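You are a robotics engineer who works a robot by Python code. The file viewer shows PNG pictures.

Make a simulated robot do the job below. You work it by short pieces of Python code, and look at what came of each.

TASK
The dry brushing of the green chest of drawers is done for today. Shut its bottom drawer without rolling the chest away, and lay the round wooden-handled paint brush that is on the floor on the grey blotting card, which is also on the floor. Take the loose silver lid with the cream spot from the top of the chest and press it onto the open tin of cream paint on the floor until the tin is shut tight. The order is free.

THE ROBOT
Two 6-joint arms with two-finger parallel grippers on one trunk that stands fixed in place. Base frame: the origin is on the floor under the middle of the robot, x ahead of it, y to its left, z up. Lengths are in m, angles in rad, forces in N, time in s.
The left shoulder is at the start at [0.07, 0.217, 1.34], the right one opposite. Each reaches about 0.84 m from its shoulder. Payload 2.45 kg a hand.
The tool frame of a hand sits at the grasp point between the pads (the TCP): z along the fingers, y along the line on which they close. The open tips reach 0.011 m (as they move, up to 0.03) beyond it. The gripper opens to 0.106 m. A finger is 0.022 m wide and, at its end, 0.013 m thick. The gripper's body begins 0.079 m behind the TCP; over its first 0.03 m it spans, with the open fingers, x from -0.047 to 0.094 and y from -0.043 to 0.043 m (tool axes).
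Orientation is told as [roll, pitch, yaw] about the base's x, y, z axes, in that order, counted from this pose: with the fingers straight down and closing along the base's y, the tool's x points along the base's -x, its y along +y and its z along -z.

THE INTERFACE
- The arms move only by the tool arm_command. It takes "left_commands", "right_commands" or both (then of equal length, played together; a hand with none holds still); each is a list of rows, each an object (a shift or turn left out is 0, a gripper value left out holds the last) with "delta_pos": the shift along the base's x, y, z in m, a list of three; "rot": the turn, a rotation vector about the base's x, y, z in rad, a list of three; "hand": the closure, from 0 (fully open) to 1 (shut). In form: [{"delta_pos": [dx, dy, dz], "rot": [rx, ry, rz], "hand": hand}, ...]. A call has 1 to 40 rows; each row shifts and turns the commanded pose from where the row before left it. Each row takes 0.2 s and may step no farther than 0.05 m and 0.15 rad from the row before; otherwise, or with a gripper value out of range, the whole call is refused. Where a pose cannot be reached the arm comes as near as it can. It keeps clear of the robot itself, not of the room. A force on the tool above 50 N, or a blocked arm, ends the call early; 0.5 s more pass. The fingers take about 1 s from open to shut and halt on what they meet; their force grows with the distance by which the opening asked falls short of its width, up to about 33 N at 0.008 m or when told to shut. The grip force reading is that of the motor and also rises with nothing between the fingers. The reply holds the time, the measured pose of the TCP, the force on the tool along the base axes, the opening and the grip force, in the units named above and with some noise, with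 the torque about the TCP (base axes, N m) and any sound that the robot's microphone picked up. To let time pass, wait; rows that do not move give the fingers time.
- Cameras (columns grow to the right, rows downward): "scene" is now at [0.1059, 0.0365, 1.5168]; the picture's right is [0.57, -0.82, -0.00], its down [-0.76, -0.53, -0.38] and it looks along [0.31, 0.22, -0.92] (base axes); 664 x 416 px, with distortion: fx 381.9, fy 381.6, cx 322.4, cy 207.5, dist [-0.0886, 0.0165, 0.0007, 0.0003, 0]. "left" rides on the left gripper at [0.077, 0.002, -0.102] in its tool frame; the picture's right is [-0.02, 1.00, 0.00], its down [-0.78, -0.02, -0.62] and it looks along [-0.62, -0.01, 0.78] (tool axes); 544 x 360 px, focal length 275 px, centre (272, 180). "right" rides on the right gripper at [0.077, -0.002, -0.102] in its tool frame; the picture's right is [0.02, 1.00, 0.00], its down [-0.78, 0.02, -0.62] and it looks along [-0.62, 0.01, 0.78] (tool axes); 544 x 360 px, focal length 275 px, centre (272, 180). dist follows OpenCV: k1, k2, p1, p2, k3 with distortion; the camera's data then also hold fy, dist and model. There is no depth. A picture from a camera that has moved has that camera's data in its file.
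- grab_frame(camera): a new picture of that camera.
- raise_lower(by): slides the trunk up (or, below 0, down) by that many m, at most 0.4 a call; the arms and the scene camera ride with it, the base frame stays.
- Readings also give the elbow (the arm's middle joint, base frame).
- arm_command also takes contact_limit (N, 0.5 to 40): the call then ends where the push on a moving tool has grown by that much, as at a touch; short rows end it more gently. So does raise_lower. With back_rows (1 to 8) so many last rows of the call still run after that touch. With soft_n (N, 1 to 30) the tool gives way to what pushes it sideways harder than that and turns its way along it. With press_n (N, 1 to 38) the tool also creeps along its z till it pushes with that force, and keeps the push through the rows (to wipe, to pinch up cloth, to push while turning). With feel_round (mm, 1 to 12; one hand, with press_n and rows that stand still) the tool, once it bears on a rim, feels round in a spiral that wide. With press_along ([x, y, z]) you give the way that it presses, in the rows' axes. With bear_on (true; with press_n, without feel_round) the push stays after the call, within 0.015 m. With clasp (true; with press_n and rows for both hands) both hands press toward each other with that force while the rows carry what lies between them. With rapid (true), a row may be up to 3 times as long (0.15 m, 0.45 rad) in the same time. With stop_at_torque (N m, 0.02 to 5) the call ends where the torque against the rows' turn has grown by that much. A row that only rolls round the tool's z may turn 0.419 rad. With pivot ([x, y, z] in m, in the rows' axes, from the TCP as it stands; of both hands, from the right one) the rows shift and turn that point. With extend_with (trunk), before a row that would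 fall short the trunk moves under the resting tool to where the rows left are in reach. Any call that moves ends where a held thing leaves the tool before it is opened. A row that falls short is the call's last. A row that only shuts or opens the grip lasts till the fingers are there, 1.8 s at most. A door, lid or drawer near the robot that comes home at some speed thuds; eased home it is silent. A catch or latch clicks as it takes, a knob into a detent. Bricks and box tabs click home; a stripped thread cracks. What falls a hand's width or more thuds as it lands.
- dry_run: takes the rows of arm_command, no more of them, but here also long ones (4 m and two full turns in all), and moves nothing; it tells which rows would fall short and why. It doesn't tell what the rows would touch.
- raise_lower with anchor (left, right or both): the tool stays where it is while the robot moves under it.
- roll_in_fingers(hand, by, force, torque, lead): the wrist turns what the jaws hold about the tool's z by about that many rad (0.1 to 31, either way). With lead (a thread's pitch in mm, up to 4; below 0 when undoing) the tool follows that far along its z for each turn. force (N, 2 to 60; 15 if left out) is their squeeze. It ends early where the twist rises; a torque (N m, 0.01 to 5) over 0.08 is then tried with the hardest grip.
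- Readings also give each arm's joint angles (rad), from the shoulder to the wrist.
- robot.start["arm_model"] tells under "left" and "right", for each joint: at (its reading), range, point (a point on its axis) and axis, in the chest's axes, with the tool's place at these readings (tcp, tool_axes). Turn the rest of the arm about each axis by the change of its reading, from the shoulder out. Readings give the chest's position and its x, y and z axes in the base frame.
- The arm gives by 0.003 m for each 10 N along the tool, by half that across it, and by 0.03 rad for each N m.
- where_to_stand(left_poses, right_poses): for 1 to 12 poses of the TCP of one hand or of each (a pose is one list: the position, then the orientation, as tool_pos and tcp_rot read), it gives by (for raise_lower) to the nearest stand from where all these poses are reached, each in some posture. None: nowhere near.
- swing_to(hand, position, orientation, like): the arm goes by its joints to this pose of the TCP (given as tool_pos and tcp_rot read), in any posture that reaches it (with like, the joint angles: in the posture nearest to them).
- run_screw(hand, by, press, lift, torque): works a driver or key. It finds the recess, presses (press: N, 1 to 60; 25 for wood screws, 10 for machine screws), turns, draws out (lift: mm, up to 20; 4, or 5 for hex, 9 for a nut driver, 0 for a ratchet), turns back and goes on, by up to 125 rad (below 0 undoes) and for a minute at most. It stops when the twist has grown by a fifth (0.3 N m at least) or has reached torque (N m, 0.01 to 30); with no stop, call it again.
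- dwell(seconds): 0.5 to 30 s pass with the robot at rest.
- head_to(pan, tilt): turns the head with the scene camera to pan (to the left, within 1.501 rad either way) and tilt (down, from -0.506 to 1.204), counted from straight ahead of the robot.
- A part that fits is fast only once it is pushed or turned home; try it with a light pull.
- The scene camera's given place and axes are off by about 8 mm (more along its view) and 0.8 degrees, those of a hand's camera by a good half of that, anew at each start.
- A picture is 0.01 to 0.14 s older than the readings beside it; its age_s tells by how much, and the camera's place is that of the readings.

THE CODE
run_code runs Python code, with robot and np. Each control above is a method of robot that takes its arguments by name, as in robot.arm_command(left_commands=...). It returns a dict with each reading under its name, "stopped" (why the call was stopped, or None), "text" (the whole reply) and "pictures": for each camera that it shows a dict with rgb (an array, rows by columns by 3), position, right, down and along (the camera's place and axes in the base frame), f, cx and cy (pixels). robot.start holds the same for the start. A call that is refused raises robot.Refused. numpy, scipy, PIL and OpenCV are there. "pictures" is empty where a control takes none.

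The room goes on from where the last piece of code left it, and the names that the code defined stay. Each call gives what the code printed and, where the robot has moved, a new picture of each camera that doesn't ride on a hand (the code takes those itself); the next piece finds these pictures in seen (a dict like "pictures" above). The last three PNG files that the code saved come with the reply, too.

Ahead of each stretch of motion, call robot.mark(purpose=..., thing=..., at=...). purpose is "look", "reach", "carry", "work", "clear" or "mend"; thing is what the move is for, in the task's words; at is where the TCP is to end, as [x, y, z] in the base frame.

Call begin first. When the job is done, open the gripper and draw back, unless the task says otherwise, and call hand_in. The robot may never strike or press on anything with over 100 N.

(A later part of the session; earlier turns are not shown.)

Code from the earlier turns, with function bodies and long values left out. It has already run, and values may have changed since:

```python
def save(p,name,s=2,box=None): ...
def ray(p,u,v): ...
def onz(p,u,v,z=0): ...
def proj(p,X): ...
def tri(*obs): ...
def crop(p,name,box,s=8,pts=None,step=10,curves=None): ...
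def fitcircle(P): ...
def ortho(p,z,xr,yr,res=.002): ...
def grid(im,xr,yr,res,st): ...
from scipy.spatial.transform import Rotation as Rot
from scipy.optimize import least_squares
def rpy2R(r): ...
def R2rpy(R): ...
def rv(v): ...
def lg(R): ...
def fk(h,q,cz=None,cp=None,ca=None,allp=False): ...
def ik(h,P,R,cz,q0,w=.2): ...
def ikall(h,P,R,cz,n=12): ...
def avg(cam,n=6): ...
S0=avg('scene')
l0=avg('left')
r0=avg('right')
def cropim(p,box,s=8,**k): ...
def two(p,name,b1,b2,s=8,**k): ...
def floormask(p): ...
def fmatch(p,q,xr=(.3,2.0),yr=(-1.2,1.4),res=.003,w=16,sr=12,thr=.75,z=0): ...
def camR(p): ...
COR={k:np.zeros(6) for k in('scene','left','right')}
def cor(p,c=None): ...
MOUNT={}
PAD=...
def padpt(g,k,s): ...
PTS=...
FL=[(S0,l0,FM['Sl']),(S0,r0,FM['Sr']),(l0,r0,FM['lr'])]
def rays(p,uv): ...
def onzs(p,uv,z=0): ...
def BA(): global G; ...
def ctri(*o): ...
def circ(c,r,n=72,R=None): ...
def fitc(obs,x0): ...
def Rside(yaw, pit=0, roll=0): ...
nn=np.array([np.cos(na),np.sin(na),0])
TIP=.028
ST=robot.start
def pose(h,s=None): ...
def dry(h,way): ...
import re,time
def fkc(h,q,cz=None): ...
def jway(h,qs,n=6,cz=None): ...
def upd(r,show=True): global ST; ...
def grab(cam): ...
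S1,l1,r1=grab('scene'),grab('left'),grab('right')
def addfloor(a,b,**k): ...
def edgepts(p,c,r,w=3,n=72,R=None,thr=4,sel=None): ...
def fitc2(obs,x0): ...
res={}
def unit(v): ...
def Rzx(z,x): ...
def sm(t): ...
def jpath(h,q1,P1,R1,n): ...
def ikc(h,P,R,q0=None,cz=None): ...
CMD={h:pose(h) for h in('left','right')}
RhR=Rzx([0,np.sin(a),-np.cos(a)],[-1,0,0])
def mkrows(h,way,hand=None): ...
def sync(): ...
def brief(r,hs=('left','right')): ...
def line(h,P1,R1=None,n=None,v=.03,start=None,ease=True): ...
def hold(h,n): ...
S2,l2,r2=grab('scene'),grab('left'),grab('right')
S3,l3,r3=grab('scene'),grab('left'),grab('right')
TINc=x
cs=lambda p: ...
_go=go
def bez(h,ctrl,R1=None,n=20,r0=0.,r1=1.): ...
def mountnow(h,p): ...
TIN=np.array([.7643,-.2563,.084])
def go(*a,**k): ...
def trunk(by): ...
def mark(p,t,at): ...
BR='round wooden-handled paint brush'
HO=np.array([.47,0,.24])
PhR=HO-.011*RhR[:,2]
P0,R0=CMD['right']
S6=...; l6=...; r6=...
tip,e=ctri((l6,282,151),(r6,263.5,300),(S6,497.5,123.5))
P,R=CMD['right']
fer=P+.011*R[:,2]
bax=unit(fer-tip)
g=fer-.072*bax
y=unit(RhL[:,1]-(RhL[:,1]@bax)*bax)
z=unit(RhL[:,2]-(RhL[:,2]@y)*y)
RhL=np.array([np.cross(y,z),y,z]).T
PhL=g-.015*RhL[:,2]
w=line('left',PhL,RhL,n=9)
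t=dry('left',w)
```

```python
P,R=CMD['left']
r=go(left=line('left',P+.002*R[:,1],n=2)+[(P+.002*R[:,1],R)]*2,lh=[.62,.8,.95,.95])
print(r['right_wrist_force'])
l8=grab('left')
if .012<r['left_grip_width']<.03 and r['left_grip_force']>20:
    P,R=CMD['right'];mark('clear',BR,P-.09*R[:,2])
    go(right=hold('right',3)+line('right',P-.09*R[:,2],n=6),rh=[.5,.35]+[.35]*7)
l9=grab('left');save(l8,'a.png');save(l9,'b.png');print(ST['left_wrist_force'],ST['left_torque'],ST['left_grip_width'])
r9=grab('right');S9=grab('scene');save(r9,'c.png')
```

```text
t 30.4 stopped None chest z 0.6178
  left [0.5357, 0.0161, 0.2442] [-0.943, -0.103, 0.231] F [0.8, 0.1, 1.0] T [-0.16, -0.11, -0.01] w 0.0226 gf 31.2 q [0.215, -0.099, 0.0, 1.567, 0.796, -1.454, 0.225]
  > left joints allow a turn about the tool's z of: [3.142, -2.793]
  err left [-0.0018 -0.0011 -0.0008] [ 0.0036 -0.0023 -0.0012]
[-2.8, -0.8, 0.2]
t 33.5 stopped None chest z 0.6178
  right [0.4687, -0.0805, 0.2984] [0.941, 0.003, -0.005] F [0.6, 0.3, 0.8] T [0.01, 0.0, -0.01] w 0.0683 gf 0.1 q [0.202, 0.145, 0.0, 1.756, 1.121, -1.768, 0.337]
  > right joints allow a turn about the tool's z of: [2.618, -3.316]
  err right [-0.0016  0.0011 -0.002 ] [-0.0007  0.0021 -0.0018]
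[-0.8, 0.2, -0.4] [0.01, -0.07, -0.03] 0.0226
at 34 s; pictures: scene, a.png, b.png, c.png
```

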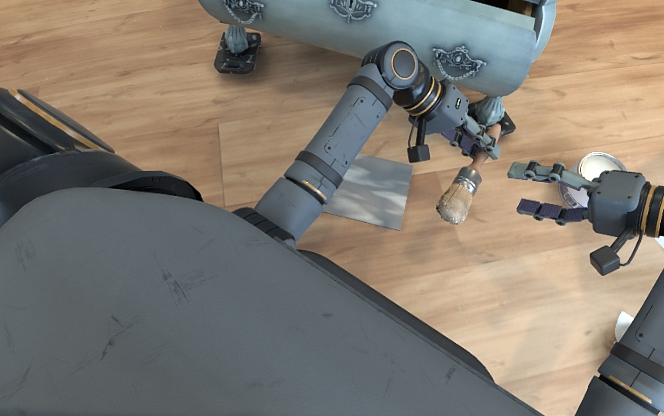

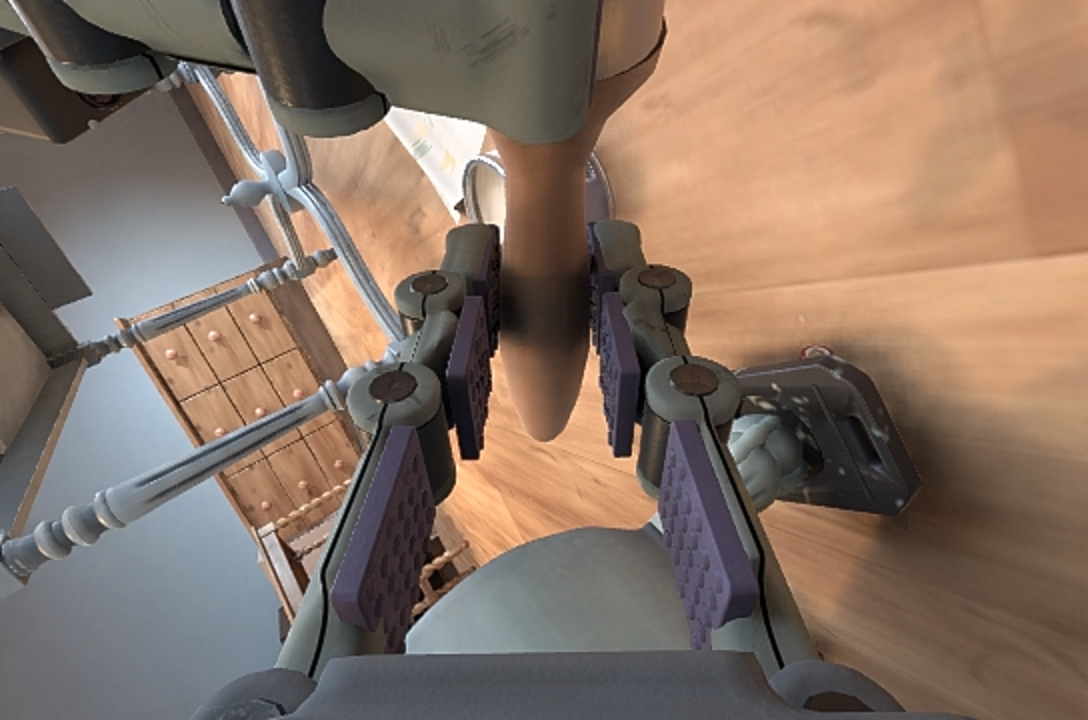

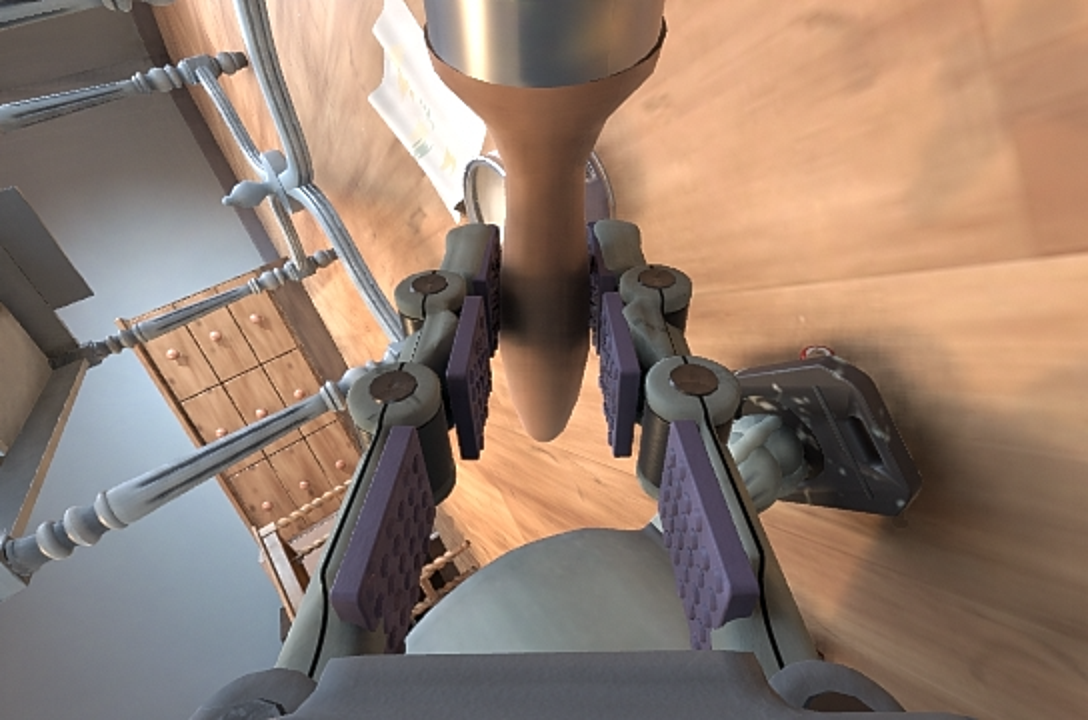

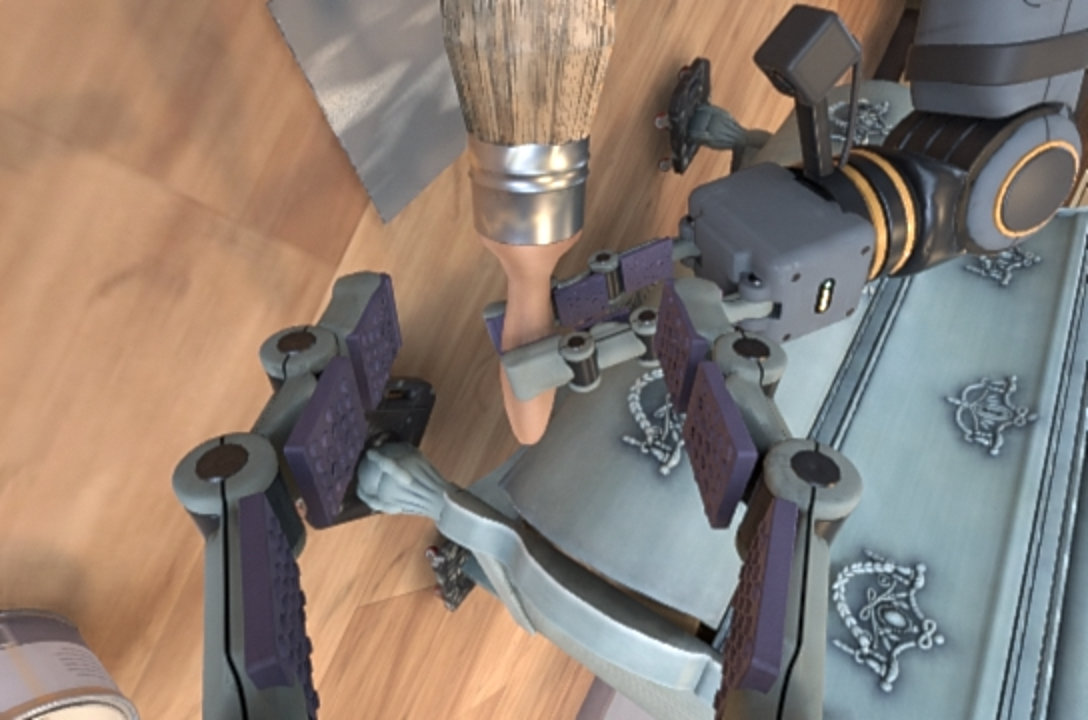

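```python
CARD=np.array([onz(cor(S3),*q,0.001) for q in[(314,122),(421.3,144.7),(408,215),(293,187)]]);cc=CARD.mean(0);cu=unit(CARD[0]+CARD[3]-CARD[1]-CARD[2]);print(CARD,cc,cu)
P0,R0=CMD['left'];bt=R0.T@bax;print(bt)
sl=np.radians(3.5);b2=cu*np.cos(sl)+np.array([0,0,np.sin(sl)]);y2=unit(np.cross([0,0,-1],cu))
A=np.array([bt,[0,1,0],np.cross(bt,[0,1,0])]).T;Bm=np.array([b2,y2,np.cross(b2,y2)]).T
Rp=Bm@np.linalg.inv(A);U_,_,V_=np.linalg.svd(Rp);Rp=U_@V_
gp=cc-.046*cu;gp[2]=.020;Pp=gp-.015*Rp[:,2];print(Pp,Rp,ikc('left',Pp,Rp))
up=np.array([0,0,1.])
w=bez('left',[P0+[-.04,.1,-.01],Pp+.14*up,Pp+.016*up],Rp,n=24,r0=.1,r1=.95)
t=dry('left',w+[(Pp-.005*up,Rp)]);print(t)
print(np.array([np.r_[p,p+.015*r[:,2]+.15*r@bt,p+.015*r[:,2]-.07*r@bt] for p,r in w])[::2])
if t.startswith('every'):
    mark('carry',BR,Pp);go(left=w)
    go(left=line('left',Pp-.006*up,n=10,ease=False),contact_limit=2)
    S10,l10,r10=grab('scene'),grab('left'),grab('right');save(l10,'a.png');save(r10,'b.png');crop(S10,'c.png',(240,80,480,260),5,step=20)
```

```text
[[0.5067 0.3416 0.001 ]
 [0.5902 0.1166 0.001 ]
 [0.4301 0.0595 0.001 ]
 [0.3507 0.2841 0.001 ]] [0.4694 0.2004 0.001 ] [-0.3407  0.9402  0.    ]
[ 0.9756 -0.0043 -0.2195]
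[0.4843 0.1594 0.0348] [[-0.3344  0.9409  0.0539]
 [ 0.9288  0.3387 -0.1501]
 [-0.1595 -0.0001 -0.9872]] (array([ 0.1935, -0.0595,  0.    ,  1.2141,  0.0939, -1.353 , -1.2335]), np.float64(4.381305530788407e-09))
every row is in reach
[[ 0.5358  0.0177  0.2444  0.3898 -0.0021  0.2404  0.6093  0.0099  0.2334]
 [ 0.5319  0.0275  0.2431  0.3858  0.0082  0.239   0.6054  0.0195  0.2322]
 [ 0.525   0.0452  0.2399  0.3782  0.0336  0.2319  0.5982  0.0338  0.2303]
 [ 0.516   0.0686  0.2328  0.3694  0.073   0.218   0.5881  0.0503  0.2254]
 [ 0.5063  0.0947  0.2196  0.363   0.1217  0.1973  0.5754  0.067   0.2142]
 [ 0.4975  0.1192  0.1982  0.3628  0.1724  0.1705  0.5615  0.0809  0.1938]
 [ 0.4911  0.1379  0.1696  0.3705  0.2175  0.1404  0.5477  0.0894  0.1645]
 [ 0.4873  0.1496  0.1382  0.3849  0.2522  0.1116  0.5351  0.0926  0.1305]
 [ 0.4854  0.1557  0.108   0.4023  0.2758  0.0875  0.5243  0.0929  0.0966]
 [ 0.4846  0.1584  0.0821  0.4186  0.2896  0.0687  0.516   0.0923  0.0668]
 [ 0.4844  0.1593  0.0628  0.4301  0.2962  0.0552  0.5107  0.0917  0.0447]
 [ 0.4843  0.1594  0.0522  0.4338  0.2978  0.0466  0.5091  0.0915  0.0331]]
t 39.3 stopped None chest z 0.6177
  left [0.4863, 0.1598, 0.0527] [-0.002, -0.16, -1.222] F [-0.3, -0.3, 1.1] T [0.02, 0.05, 0.03] w 0.0217 gf 28.9 q [0.194, -0.056, 0.0, 1.269, 0.098, -1.408, -1.225]
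  > left joints allow a turn about the tool's z of: [1.745, -4.189]
  err left [0.002  0.0004 0.0019] [-0.0004  0.0018  0.0029]
t 41.6 stopped stopped in row 9 (left hand): the force on the tool changed by as much as was asked; the commanded pose now lies on the row's line, as far along as the tool got chest z 0.6177
  left [0.4853, 0.1599, 0.0355] [-0.003, -0.165, -1.221] F [-0.2, -0.6, 0.2] T [0.01, -0.03, 0.0] w 0.0217 gf 28.9 q [0.211, -0.054, 0.0, 1.194, 0.105, -1.349, -1.232]
  > left joints allow a turn about the tool's z of: [1.745, -4.189]
  > stopped in row 9 (left hand): the force on the tool changed by as much as was asked; the commanded pose now lies on the row's line, as far along as the tool got
  err left [0.001  0.0005 0.0067] [-0.0053  0.0004  0.0027]
at 42 s; pictures: scene, a.png, b.png, c.png
```

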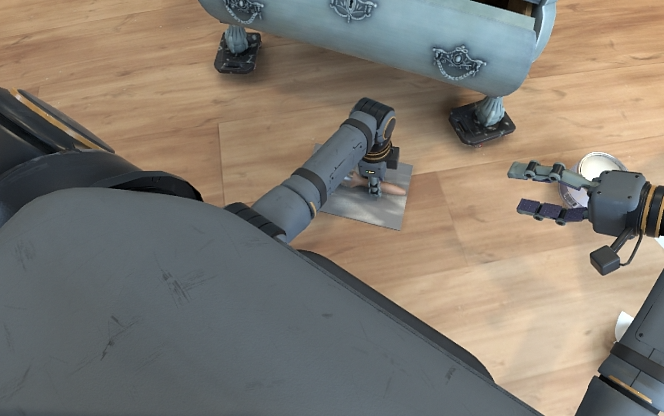

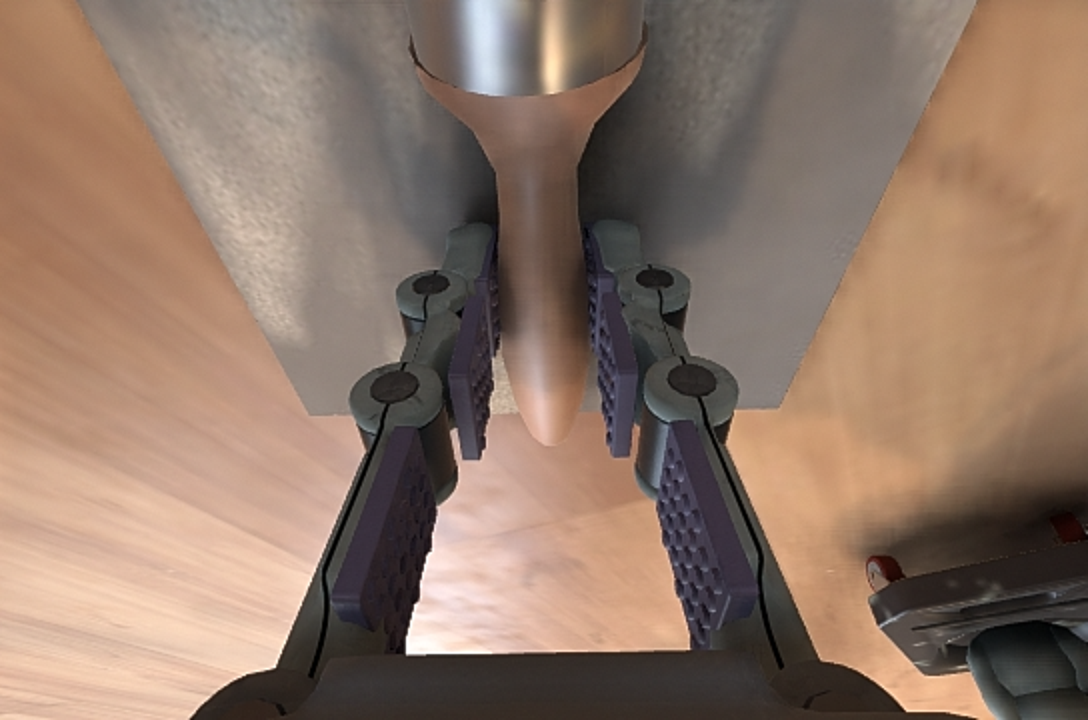

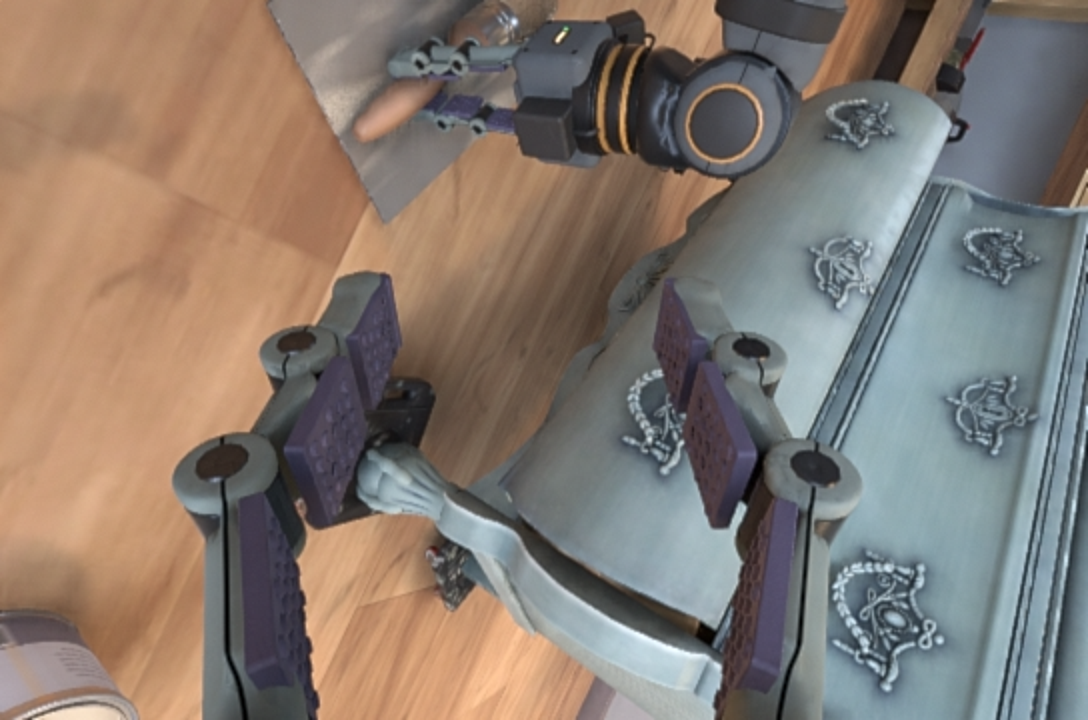

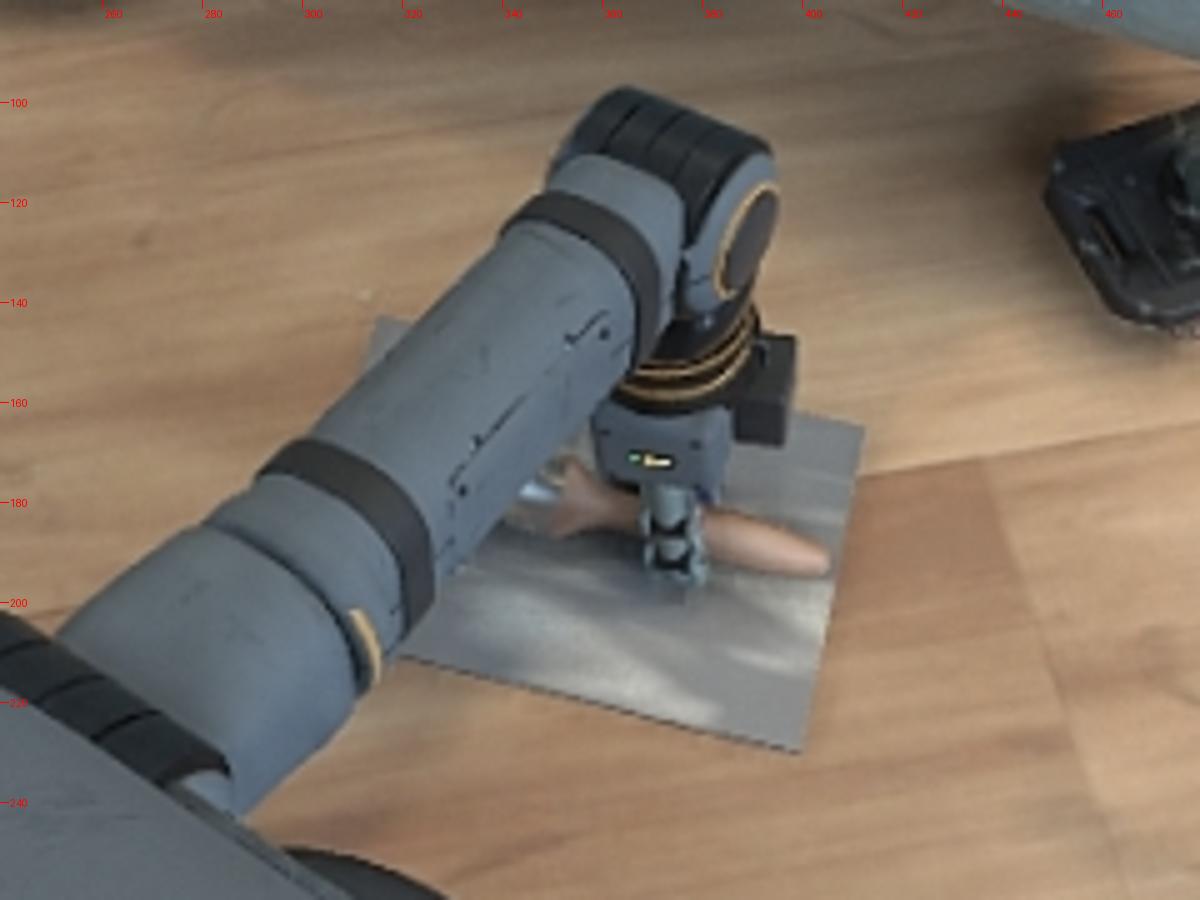

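```python
P,R=CMD['left'];mark('clear',BR,P+[0,0,.1])
go(left=hold('left',6),lh=[.82,.78,.74,.68,.6,.55])
l11=grab('left');save(l11,'a.png')
for k in('dr','dl','drf','k3','k3r','k3l','h3r','corner','spot'): print(k,ctri(*PTS[k]))
dr,dl=ctri(*PTS['dr'])[0],ctri(*PTS['dl'])[0];ct=unit((dl-dr)*[1,1,0]);cn=np.array([ct[1],-ct[0],0]);cyaw=np.degrees(np.arctan2(cn[1],cn[0]));print(cyaw)
for k,x in list(res.items()):
    for w in(3,1.5): x,e=fitc2([(p,edgepts(p,x[:3],x[3],w)) for p in(S0,l0,r0,S1,l1)],x)
    res[k]=x;print(k,x,e)
```

```text
t 44.1 stopped None chest z 0.6178
  left [0.4863, 0.1587, 0.0343] [0.0, -0.159, -1.222] F [-0.9, 0.0, 1.2] T [-0.01, 0.02, 0.0] w 0.0479 gf 0.1 q [0.208, -0.058, 0.0, 1.199, 0.094, -1.349, -1.23]
  > left joints allow a turn about the tool's z of: [1.745, -4.189]
  err left [ 0.001  -0.0012 -0.0012] [ 0.0067 -0.0007 -0.0005]
dr (array([0.7441, 0.0474, 0.3538]), [0.0025, 0.0014, 0.0014])
dl (array([0.5932, 0.6397, 0.3571]), [0.0006, 0.0006])
drf (array([0.7133, 0.0408, 0.3524]), [0.001, 0.0006, 0.0006])
k3 (array([0.6317, 0.3359, 0.3544]), [0.0027, 0.0013, 0.0015])
k3r (array([0.6312, 0.2898, 0.3395]), [0.0026, 0.0016, 0.0017])
k3l (array([0.6097, 0.3744, 0.3379]), [0.0022, 0.001, 0.0013])
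h3r (array([0.6679, 0.0812, 0.2901]), [0.0009, 0.0005, 0.0007])
corner (array([1.1345, 0.0899, 0.7354]), [0.0021, 0.001, 0.0019])
spot (array([0.7072, 0.2484, 0.74  ]), [0.001, 0.0006, 0.0009])
14.2913204679203
outer [0.7033 0.248  0.7423 0.0576] 0.5097326966484939
inner [0.708  0.2482 0.7437 0.0518] 0.30673239839137034
spot [0.7077 0.2483 0.74   0.0251] 0.3137781382990525
at 44 s; pictures: scene, a.png
```

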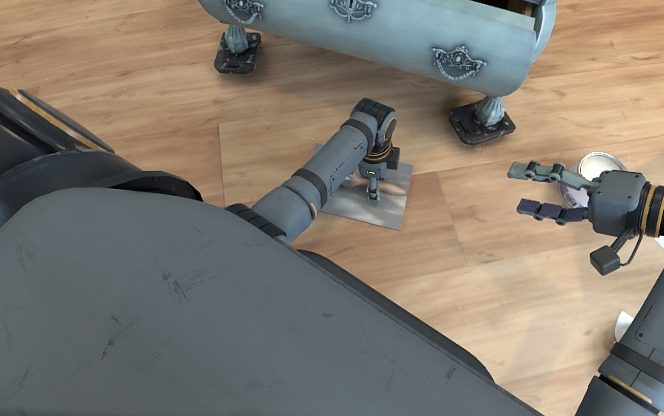

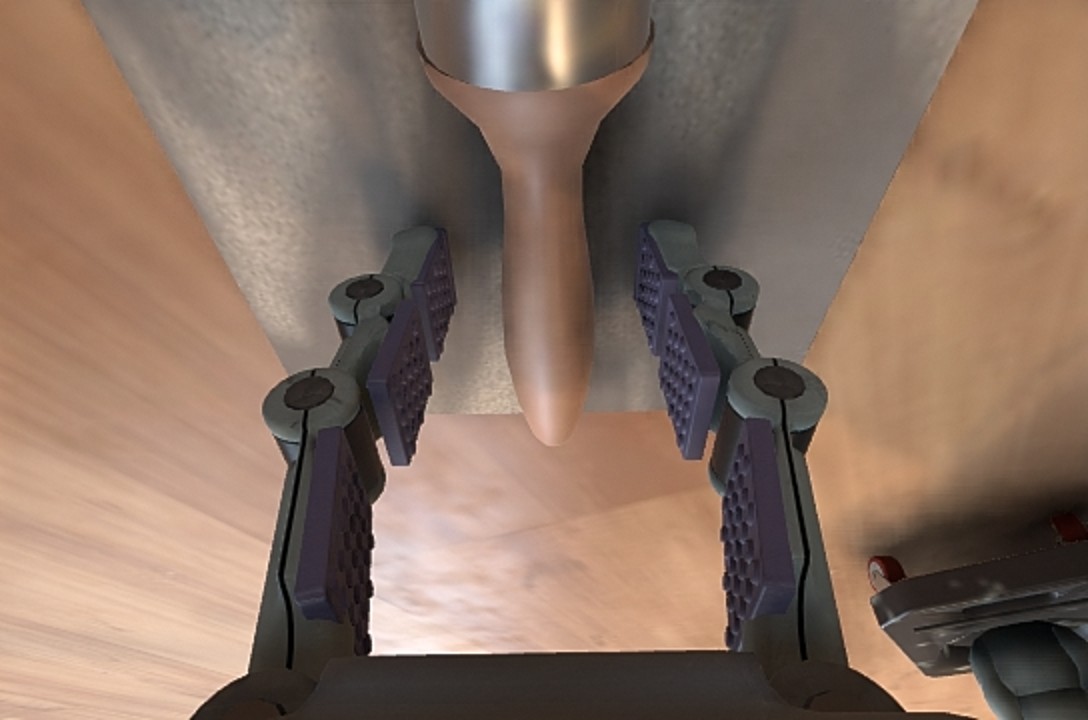

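```python
LID=np.array([.7078,.2483,.740]);TIP=.028
U=np.array([0,0,.09])
Rl=Rside(76);Pl=LID-.041*nn+.0105*Rl[:,0]-TIP*Rl[:,2];Plpre=Pl-.065*Rl[:,2]
q,e=ikc('right',Plpre+U,Rl,[1.4,-.3,0,1,1.1,-1.2,.9]);print(q,e)
wR=jpath('right',q,Plpre+U,Rl,26)
print(np.array([np.r_[p+.03*r[:,2],p-.1*r[:,2]-.05*r[:,0],p-.217*r[:,2]] for p,r in wR])[::2]);print(dry('right',wR))
DP=.667*cn+.172*ct+[0,0,.27];Rd=Rside(cyaw,20);Pd=DP-TIP*Rd[:,2];Pdpre=Pd-.04*cn
P0,R0=CMD['left']
wL=bez('left',[P0+[0,0,.15],Pdpre+U+[-.05,-.05,-.08],Pdpre+U],Rd,n=26,r0=.17)
print(np.array([np.r_[p+.03*r[:,2],p-.1*r[:,2]+.09*r[:,0],p-.217*r[:,2]] for p,r in wL])[::2]);print(dry('left',wL),ikc('left',Pdpre+U,Rd),ikc('left',Pd+.09*cn+U,Rd))
```

```text
[ 1.4318 -0.3035  0.      0.9878  1.1188 -1.2517  0.9175] 3.2086081802388665e-09
[[ 0.4713 -0.0557  0.2828  0.5204 -0.1613  0.3591  0.4697 -0.2555  0.428 ]
 [ 0.4873 -0.0499  0.2951  0.5333 -0.1582  0.3696  0.4797 -0.2526  0.4361]
 [ 0.5156 -0.039   0.3195  0.5559 -0.152   0.3903  0.4974 -0.2466  0.4521]
 [ 0.5512 -0.0236  0.3562  0.5845 -0.1422  0.4211  0.5204 -0.2371  0.4764]
 [ 0.5886 -0.0041  0.4049  0.615  -0.1284  0.4619  0.5453 -0.2238  0.5092]
 [ 0.6228  0.0188  0.4641  0.6432 -0.1106  0.5116  0.5689 -0.2064  0.5501]
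 [ 0.6494  0.0443  0.5306  0.6656 -0.0889  0.5677  0.5881 -0.1854  0.5974]
 [ 0.6659  0.0715  0.5999  0.6798 -0.0644  0.6269  0.6007 -0.1618  0.6483]
 [ 0.6718  0.0988  0.6668  0.6852 -0.0387  0.6849  0.6057 -0.137   0.6992]
 [ 0.669   0.1245  0.7266  0.683  -0.0137  0.7374  0.6039 -0.113   0.7459]
 [ 0.6608  0.1467  0.775   0.676   0.0083  0.7805  0.5977 -0.092   0.7848]
 [ 0.6516  0.1633  0.8094  0.6679  0.025   0.8114  0.5905 -0.076   0.8129]
 [ 0.6455  0.1725  0.8276  0.6625  0.0342  0.8278  0.5856 -0.0672  0.828 ]]
every row is in reach
[[0.4873 0.1549 0.0071 0.4499 0.2582 0.1208 0.474  0.1927 0.2509]
 [0.4873 0.1552 0.0196 0.4499 0.2585 0.1333 0.474  0.193  0.2633]
 [0.4874 0.1571 0.0424 0.4498 0.2603 0.1561 0.4736 0.1946 0.2862]
 [0.489  0.1627 0.0733 0.4466 0.2638 0.1872 0.465  0.1958 0.3169]
 [0.4925 0.1738 0.1098 0.4401 0.2705 0.2233 0.4475 0.1976 0.3515]
 [0.4979 0.1905 0.1493 0.432  0.2812 0.2608 0.4244 0.2016 0.3849]
 [0.5054 0.2121 0.1898 0.4238 0.2959 0.2962 0.3992 0.2087 0.4128]
 [0.5147 0.2366 0.2293 0.4172 0.3132 0.3274 0.3757 0.2185 0.4327]
 [0.5257 0.2614 0.2663 0.4138 0.3315 0.3531 0.3571 0.23   0.4441]
 [0.5378 0.284  0.2994 0.414  0.3488 0.3733 0.3455 0.2418 0.4484]
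 [0.5498 0.3022 0.3268 0.4175 0.3631 0.3882 0.3406 0.2523 0.4482]
 [0.56   0.3148 0.3469 0.4223 0.3732 0.3981 0.3405 0.26   0.446 ]
 [0.5661 0.3211 0.3579 0.4258 0.3783 0.4031 0.3418 0.2641 0.4441]]
every row is in reach (array([-0.2189,  0.4011,  0.    ,  2.2451, -0.205 , -0.9049, -0.9539]), np.float64(8.02178525418629e-14)) (array([ 0.2057,  0.3055,  0.    ,  1.7739, -0.089 , -0.8085, -1.1651]), np.float64(6.442129639122583e-11))
at 44 s; pictures: scene
```

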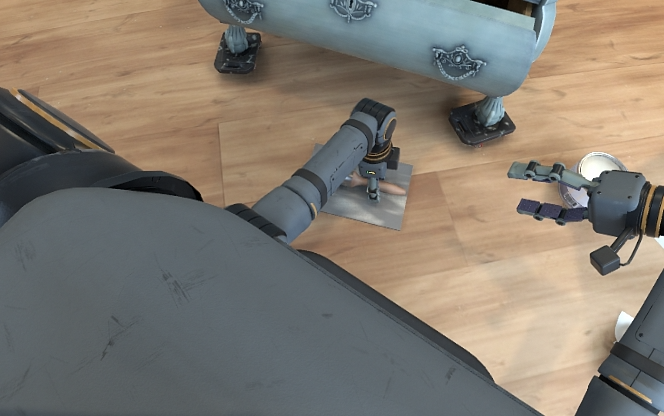

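```python
print([onz(cor(S0),*q,.725) for q in[(474,148.5),(483,144),(488,133),(455,138),(440,129)]])
n=len(wR);wR2=[]
for i,(p,r) in enumerate(wR):
    s=sm((i+1)/n);b=np.sin(np.pi*s**2.2);wR2.append((p+b*np.array([-.03,-.005,0]),r))
t=dry('right',wR2);print(t)
LIDN='silver lid with the cream spot'
if t.startswith('every'):
    mark('reach',LIDN,Plpre)
    go(left=wL,right=wR2,lh=[.55]*8+list(np.linspace(.6,1,10))+[1.]*8,rh=.70)
    r12=grab('right');l12=grab('left');S12=grab('scene');save(r12,'a.png');save(l12,'b.png');crop(S12,'c.png',(240,80,480,260),5,step=20)
```

```text
[array([0.719 , 0.0158, 0.725 ]), array([0.7441, 0.0028, 0.725 ]), array([0.7815, 0.006 , 0.725 ]), array([0.7192, 0.0681, 0.725 ]), array([0.7215, 0.1111, 0.725 ])]
every row is in reach
t 50.5 stopped None chest z 0.6171
  left [0.5409, 0.3148, 0.3706] [1.221, 0.0, -1.318] F [0.2, 0.4, 0.0] T [0.03, 0.01, -0.02] w 0.0 gf 27.2 q [-0.208, 0.398, 0.0, 2.234, -0.204, -0.902, -0.956]
  right [0.6373, 0.1466, 0.8301] [1.57, 0.0, -0.244] F [-0.1, -0.9, 0.4] T [0.04, 0.02, -0.03] w 0.0314 gf 0.1 q [1.442, -0.305, 0.0, 0.969, 1.122, -1.243, 0.908]
  > left joints allow a turn about the tool's z of: [1.92, -3.84]
  > right joints allow a turn about the tool's z of: [2.094, -3.84]
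  err left [ 0.0013 -0.0002  0.001 ] [-0.0002  0.0007  0.0034]
  err right [-0.0001  0.002   0.0001] [-0.0008  0.0002  0.0003]
at 50 s; pictures: scene, a.png, b.png, c.png
```

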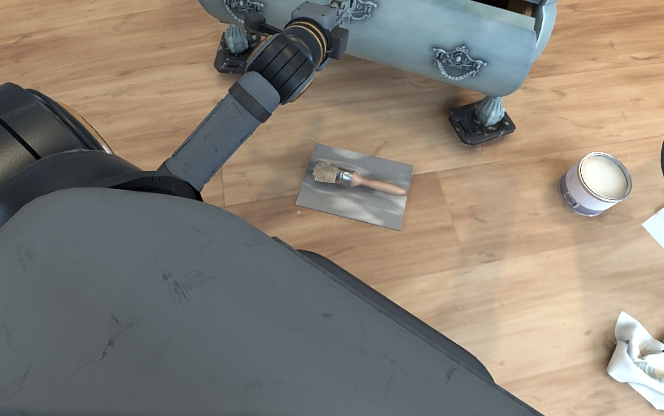

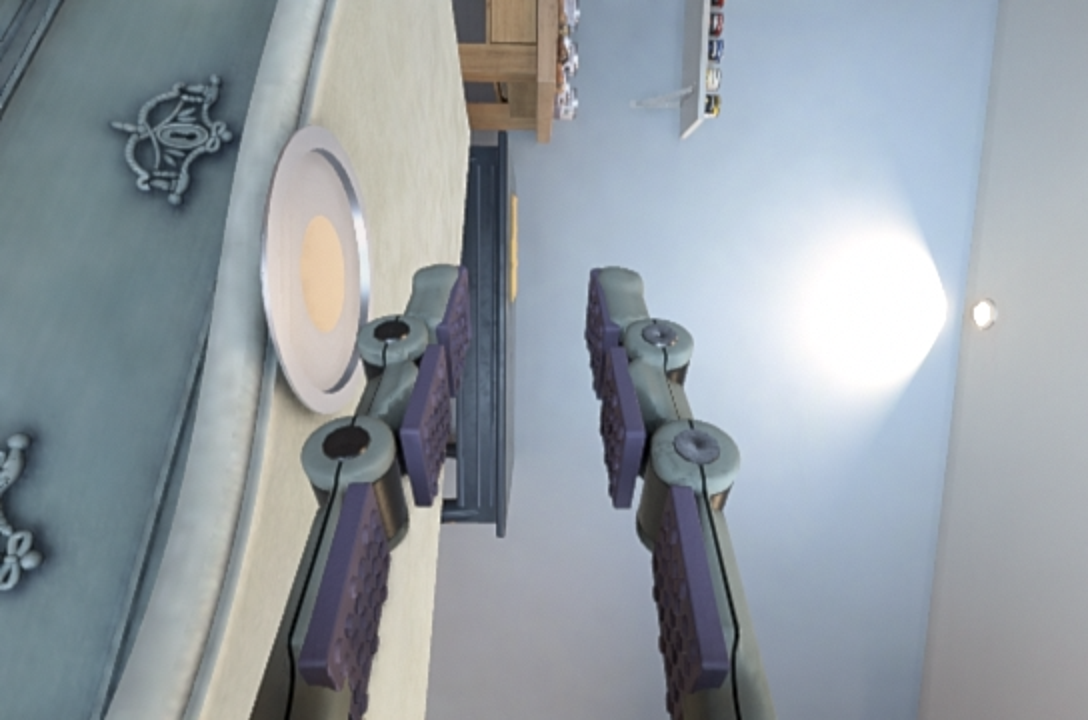

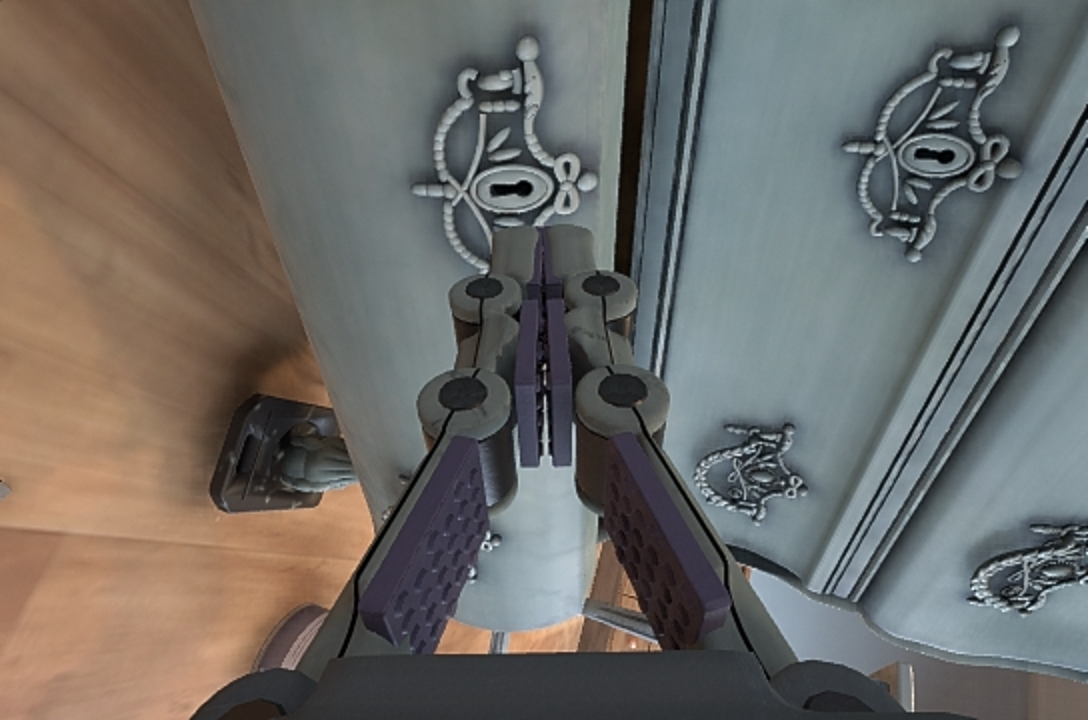

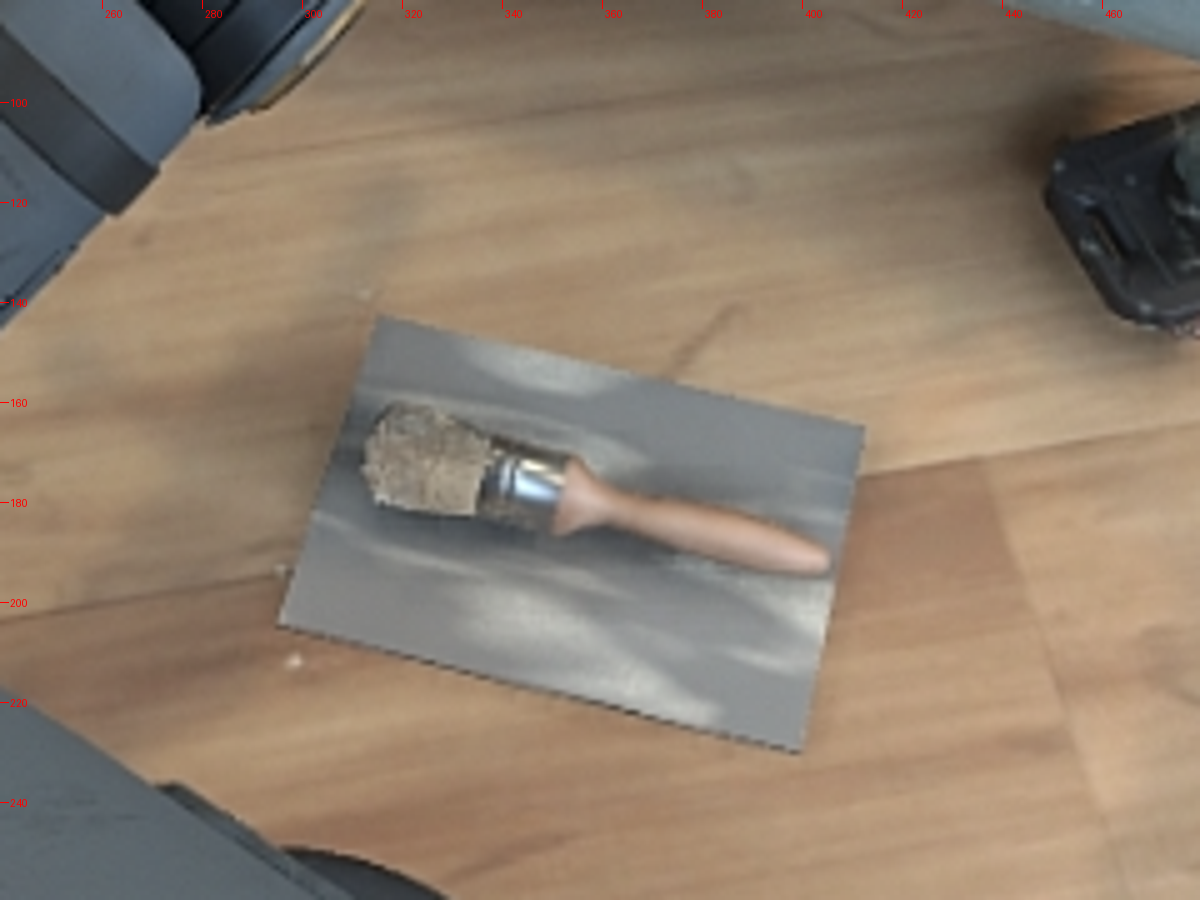

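```python
for h,s in(('left',1),('right',-1)):
    Ms=[camR(MOUNT[h]),mountnow(h,l12 if h=='left' else r12)[1]]+([np.array([[-0.0205,-0.7832,-0.6215],[0.9998,-0.0155,-0.0134],[0.0009,-0.6216,0.7833]]),np.array([[-0.0221,-0.7836,-0.6209],[0.9998,-0.0165,-0.0148],[0.0013,-0.621,0.7838]])] if h=='left' else [np.array([[0.023,-0.7831,-0.6214],[0.9997,0.0183,0.0139],[0.0005,-0.6216,0.7834]]),np.array([[0.0217,-0.782,-0.6229],[0.9998,0.0178,0.0125],[0.0013,-0.623,0.7822]])])
    Rm=Rot.from_matrix(Ms).mean().as_matrix();MOUNT[h]['right'],MOUNT[h]['down'],MOUNT[h]['along']=Rm.T
    MOUNT[h]['position']=np.array([.077,s*.002,-.1018])
PICS=[S0,l0,r0,S1,l1,r1,S2,l2,r2,S3,l3,r3]
def BA2():
    global G
    ids={id(p):i for i,p in enumerate(PICS)}
    FLa=[(a,b,np.array([m[0] for m in M]),np.array([m[1] for m in M])) for a,b,M in FL if len(M)]
    def f(x):
        C=dict(scene=x[:6],left=x[6:12],right=x[12:18]);g=x[18:33];E=x[33:].reshape(-1,6);r=[]
        r+=[x[:6]/[.006,.006,.01,.009,.009,.009],x[6:18]/([.004]*3+[.005]*3+[.004]*3+[.005]*3),(E/([.001]*3+[.0015]*3)).ravel()]
        r+=[[(g[4]-.053)/.0004,(g[7]-.053)/.001,(g[2]-.0105)/.001,(g[3]-.011)/.001]]
        Q=[cor(p,C[p['cam']]+e) for p,e in zip(PICS,E)]
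        for (h,s),d in PAD.items():
            m=cor(MOUNT[h],C[h]);r+=[((proj(m,np.array([padpt(g,k,s) for k in d]))-np.array(list(d.values())))/.6).ravel()]
        for o in PTS.values():
            oo=[(Q[ids[id(p)]],u,v) for p,u,v in o];X,_=tri(*oo)
            for p,u,v in oo: r+=[(proj(p,X)[0]-[u,v])/.5]
        for a,b,ua,ub in FLa:
            r+=[((proj(Q[ids[id(b)]],onzs(Q[ids[id(a)]],ua))-ub)/.35).ravel()]
        return np.concatenate(r)
    s=least_squares(f,np.r_[COR['scene'],COR['left'],COR['right'],G,np.zeros(6*len(PICS))],x_scale=.003,loss='soft_l1',f_scale=2,max_nfev=12)
    x=s.x;COR.update(scene=x[:6],left=x[6:12],right=x[12:18]);G=x[18:33]
    for p,e in zip(PICS,x[33:].reshape(-1,6)): p['e']=e
    print('rms',np.sqrt(np.mean(s.fun**2)),COR,G.reshape(-1,3));print(x[33:].reshape(-1,6));print('sd',np.sqrt(np.diag(np.linalg.inv(s.jac.T@s.jac)))[:18].reshape(3,6))
BA2()
_cor=cor
def cor(p,c=None):
    return _cor(p,COR[p['cam']]+p.get('e',0) if c is None else c)
res['outer']=np.array([.707,.2483,.742,.0605])
for k,x in list(res.items()):
    for w in(2.5,1.5): x,e=fitc2([(p,edgepts(p,x[:3],x[3],w)) for p in(S0,l0,r0,S1,l1)],x)
    res[k]=x;print(k,x,e)
x=TINc
for w in(3,2): x,e=fitc2([(p,edgepts(p,x[:3],x[3],w)) for p in(S2,l2,r2,S3,l3,r3)],x)
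print('tin',x,e)
crop(r12,'a.png',(90,50,330,220),7,curves=[proj(cor(r12),circ(x[:3],x[3])) for x in res.values()])
crop(l12,'b.png',(215,100,330,170),10)
```

```text
rms 0.4070289300570541 {'scene': array([ 0.0025,  0.0035,  0.0072,  0.0139, -0.0016,  0.0061]), 'left': array([-0.0002,  0.0049,  0.0065, -0.0006,  0.    ,  0.0074]), 'right': array([ 0.0038, -0.0054,  0.003 , -0.0011,  0.0057,  0.0033])} [[ 0.0108  0.0526  0.0091]
 [ 0.0105  0.0537 -0.0169]
 [ 0.0106  0.0538 -0.0236]
 [ 0.0104  0.0544 -0.0487]
 [ 0.0121  0.0646 -0.0212]]
[[-0.0001  0.0001  0.0003 -0.0002 -0.0003  0.0001]
 [-0.0001  0.0001 -0.0007  0.0008 -0.002   0.0009]
 [ 0.0005  0.0003 -0.0004  0.0003 -0.0001 -0.0007]
 [-0.      0.0001  0.0002 -0.0001 -0.0002  0.0002]
 [-0.001  -0.0002 -0.0005 -0.0006 -0.0002 -0.0005]
 [ 0.0002  0.0004  0.0004  0.      0.0002  0.0002]
 [ 0.0001  0.0003  0.      0.0005  0.0001  0.    ]
 [ 0.0002 -0.0006  0.0001  0.0008  0.0013 -0.0004]
 [ 0.0006  0.0003  0.0005 -0.001  -0.0005  0.0002]
 [ 0.0001 -0.0004 -0.0005  0.0001  0.0003 -0.0001]
 [-0.0003  0.0002  0.0003 -0.0005  0.0004  0.0002]
 [-0.0002 -0.0011 -0.0011  0.0006  0.0009  0.0006]]
sd [[0.0013 0.0013 0.0018 0.0013 0.0013 0.0012]
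 [0.0002 0.0006 0.0009 0.0011 0.0012 0.0008]
 [0.0002 0.0006 0.0009 0.0012 0.0013 0.0009]]
outer [0.7067 0.2459 0.7422 0.0604] 0.3231987893904921
inner [0.7065 0.246  0.7427 0.0516] 0.2645393245098297
spot [0.7065 0.246  0.7388 0.025 ] 0.2660990575901765
tin [ 0.7619 -0.2551  0.0848  0.0598] 0.5348322837725912
at 50 s; pictures: a.png, b.png
```

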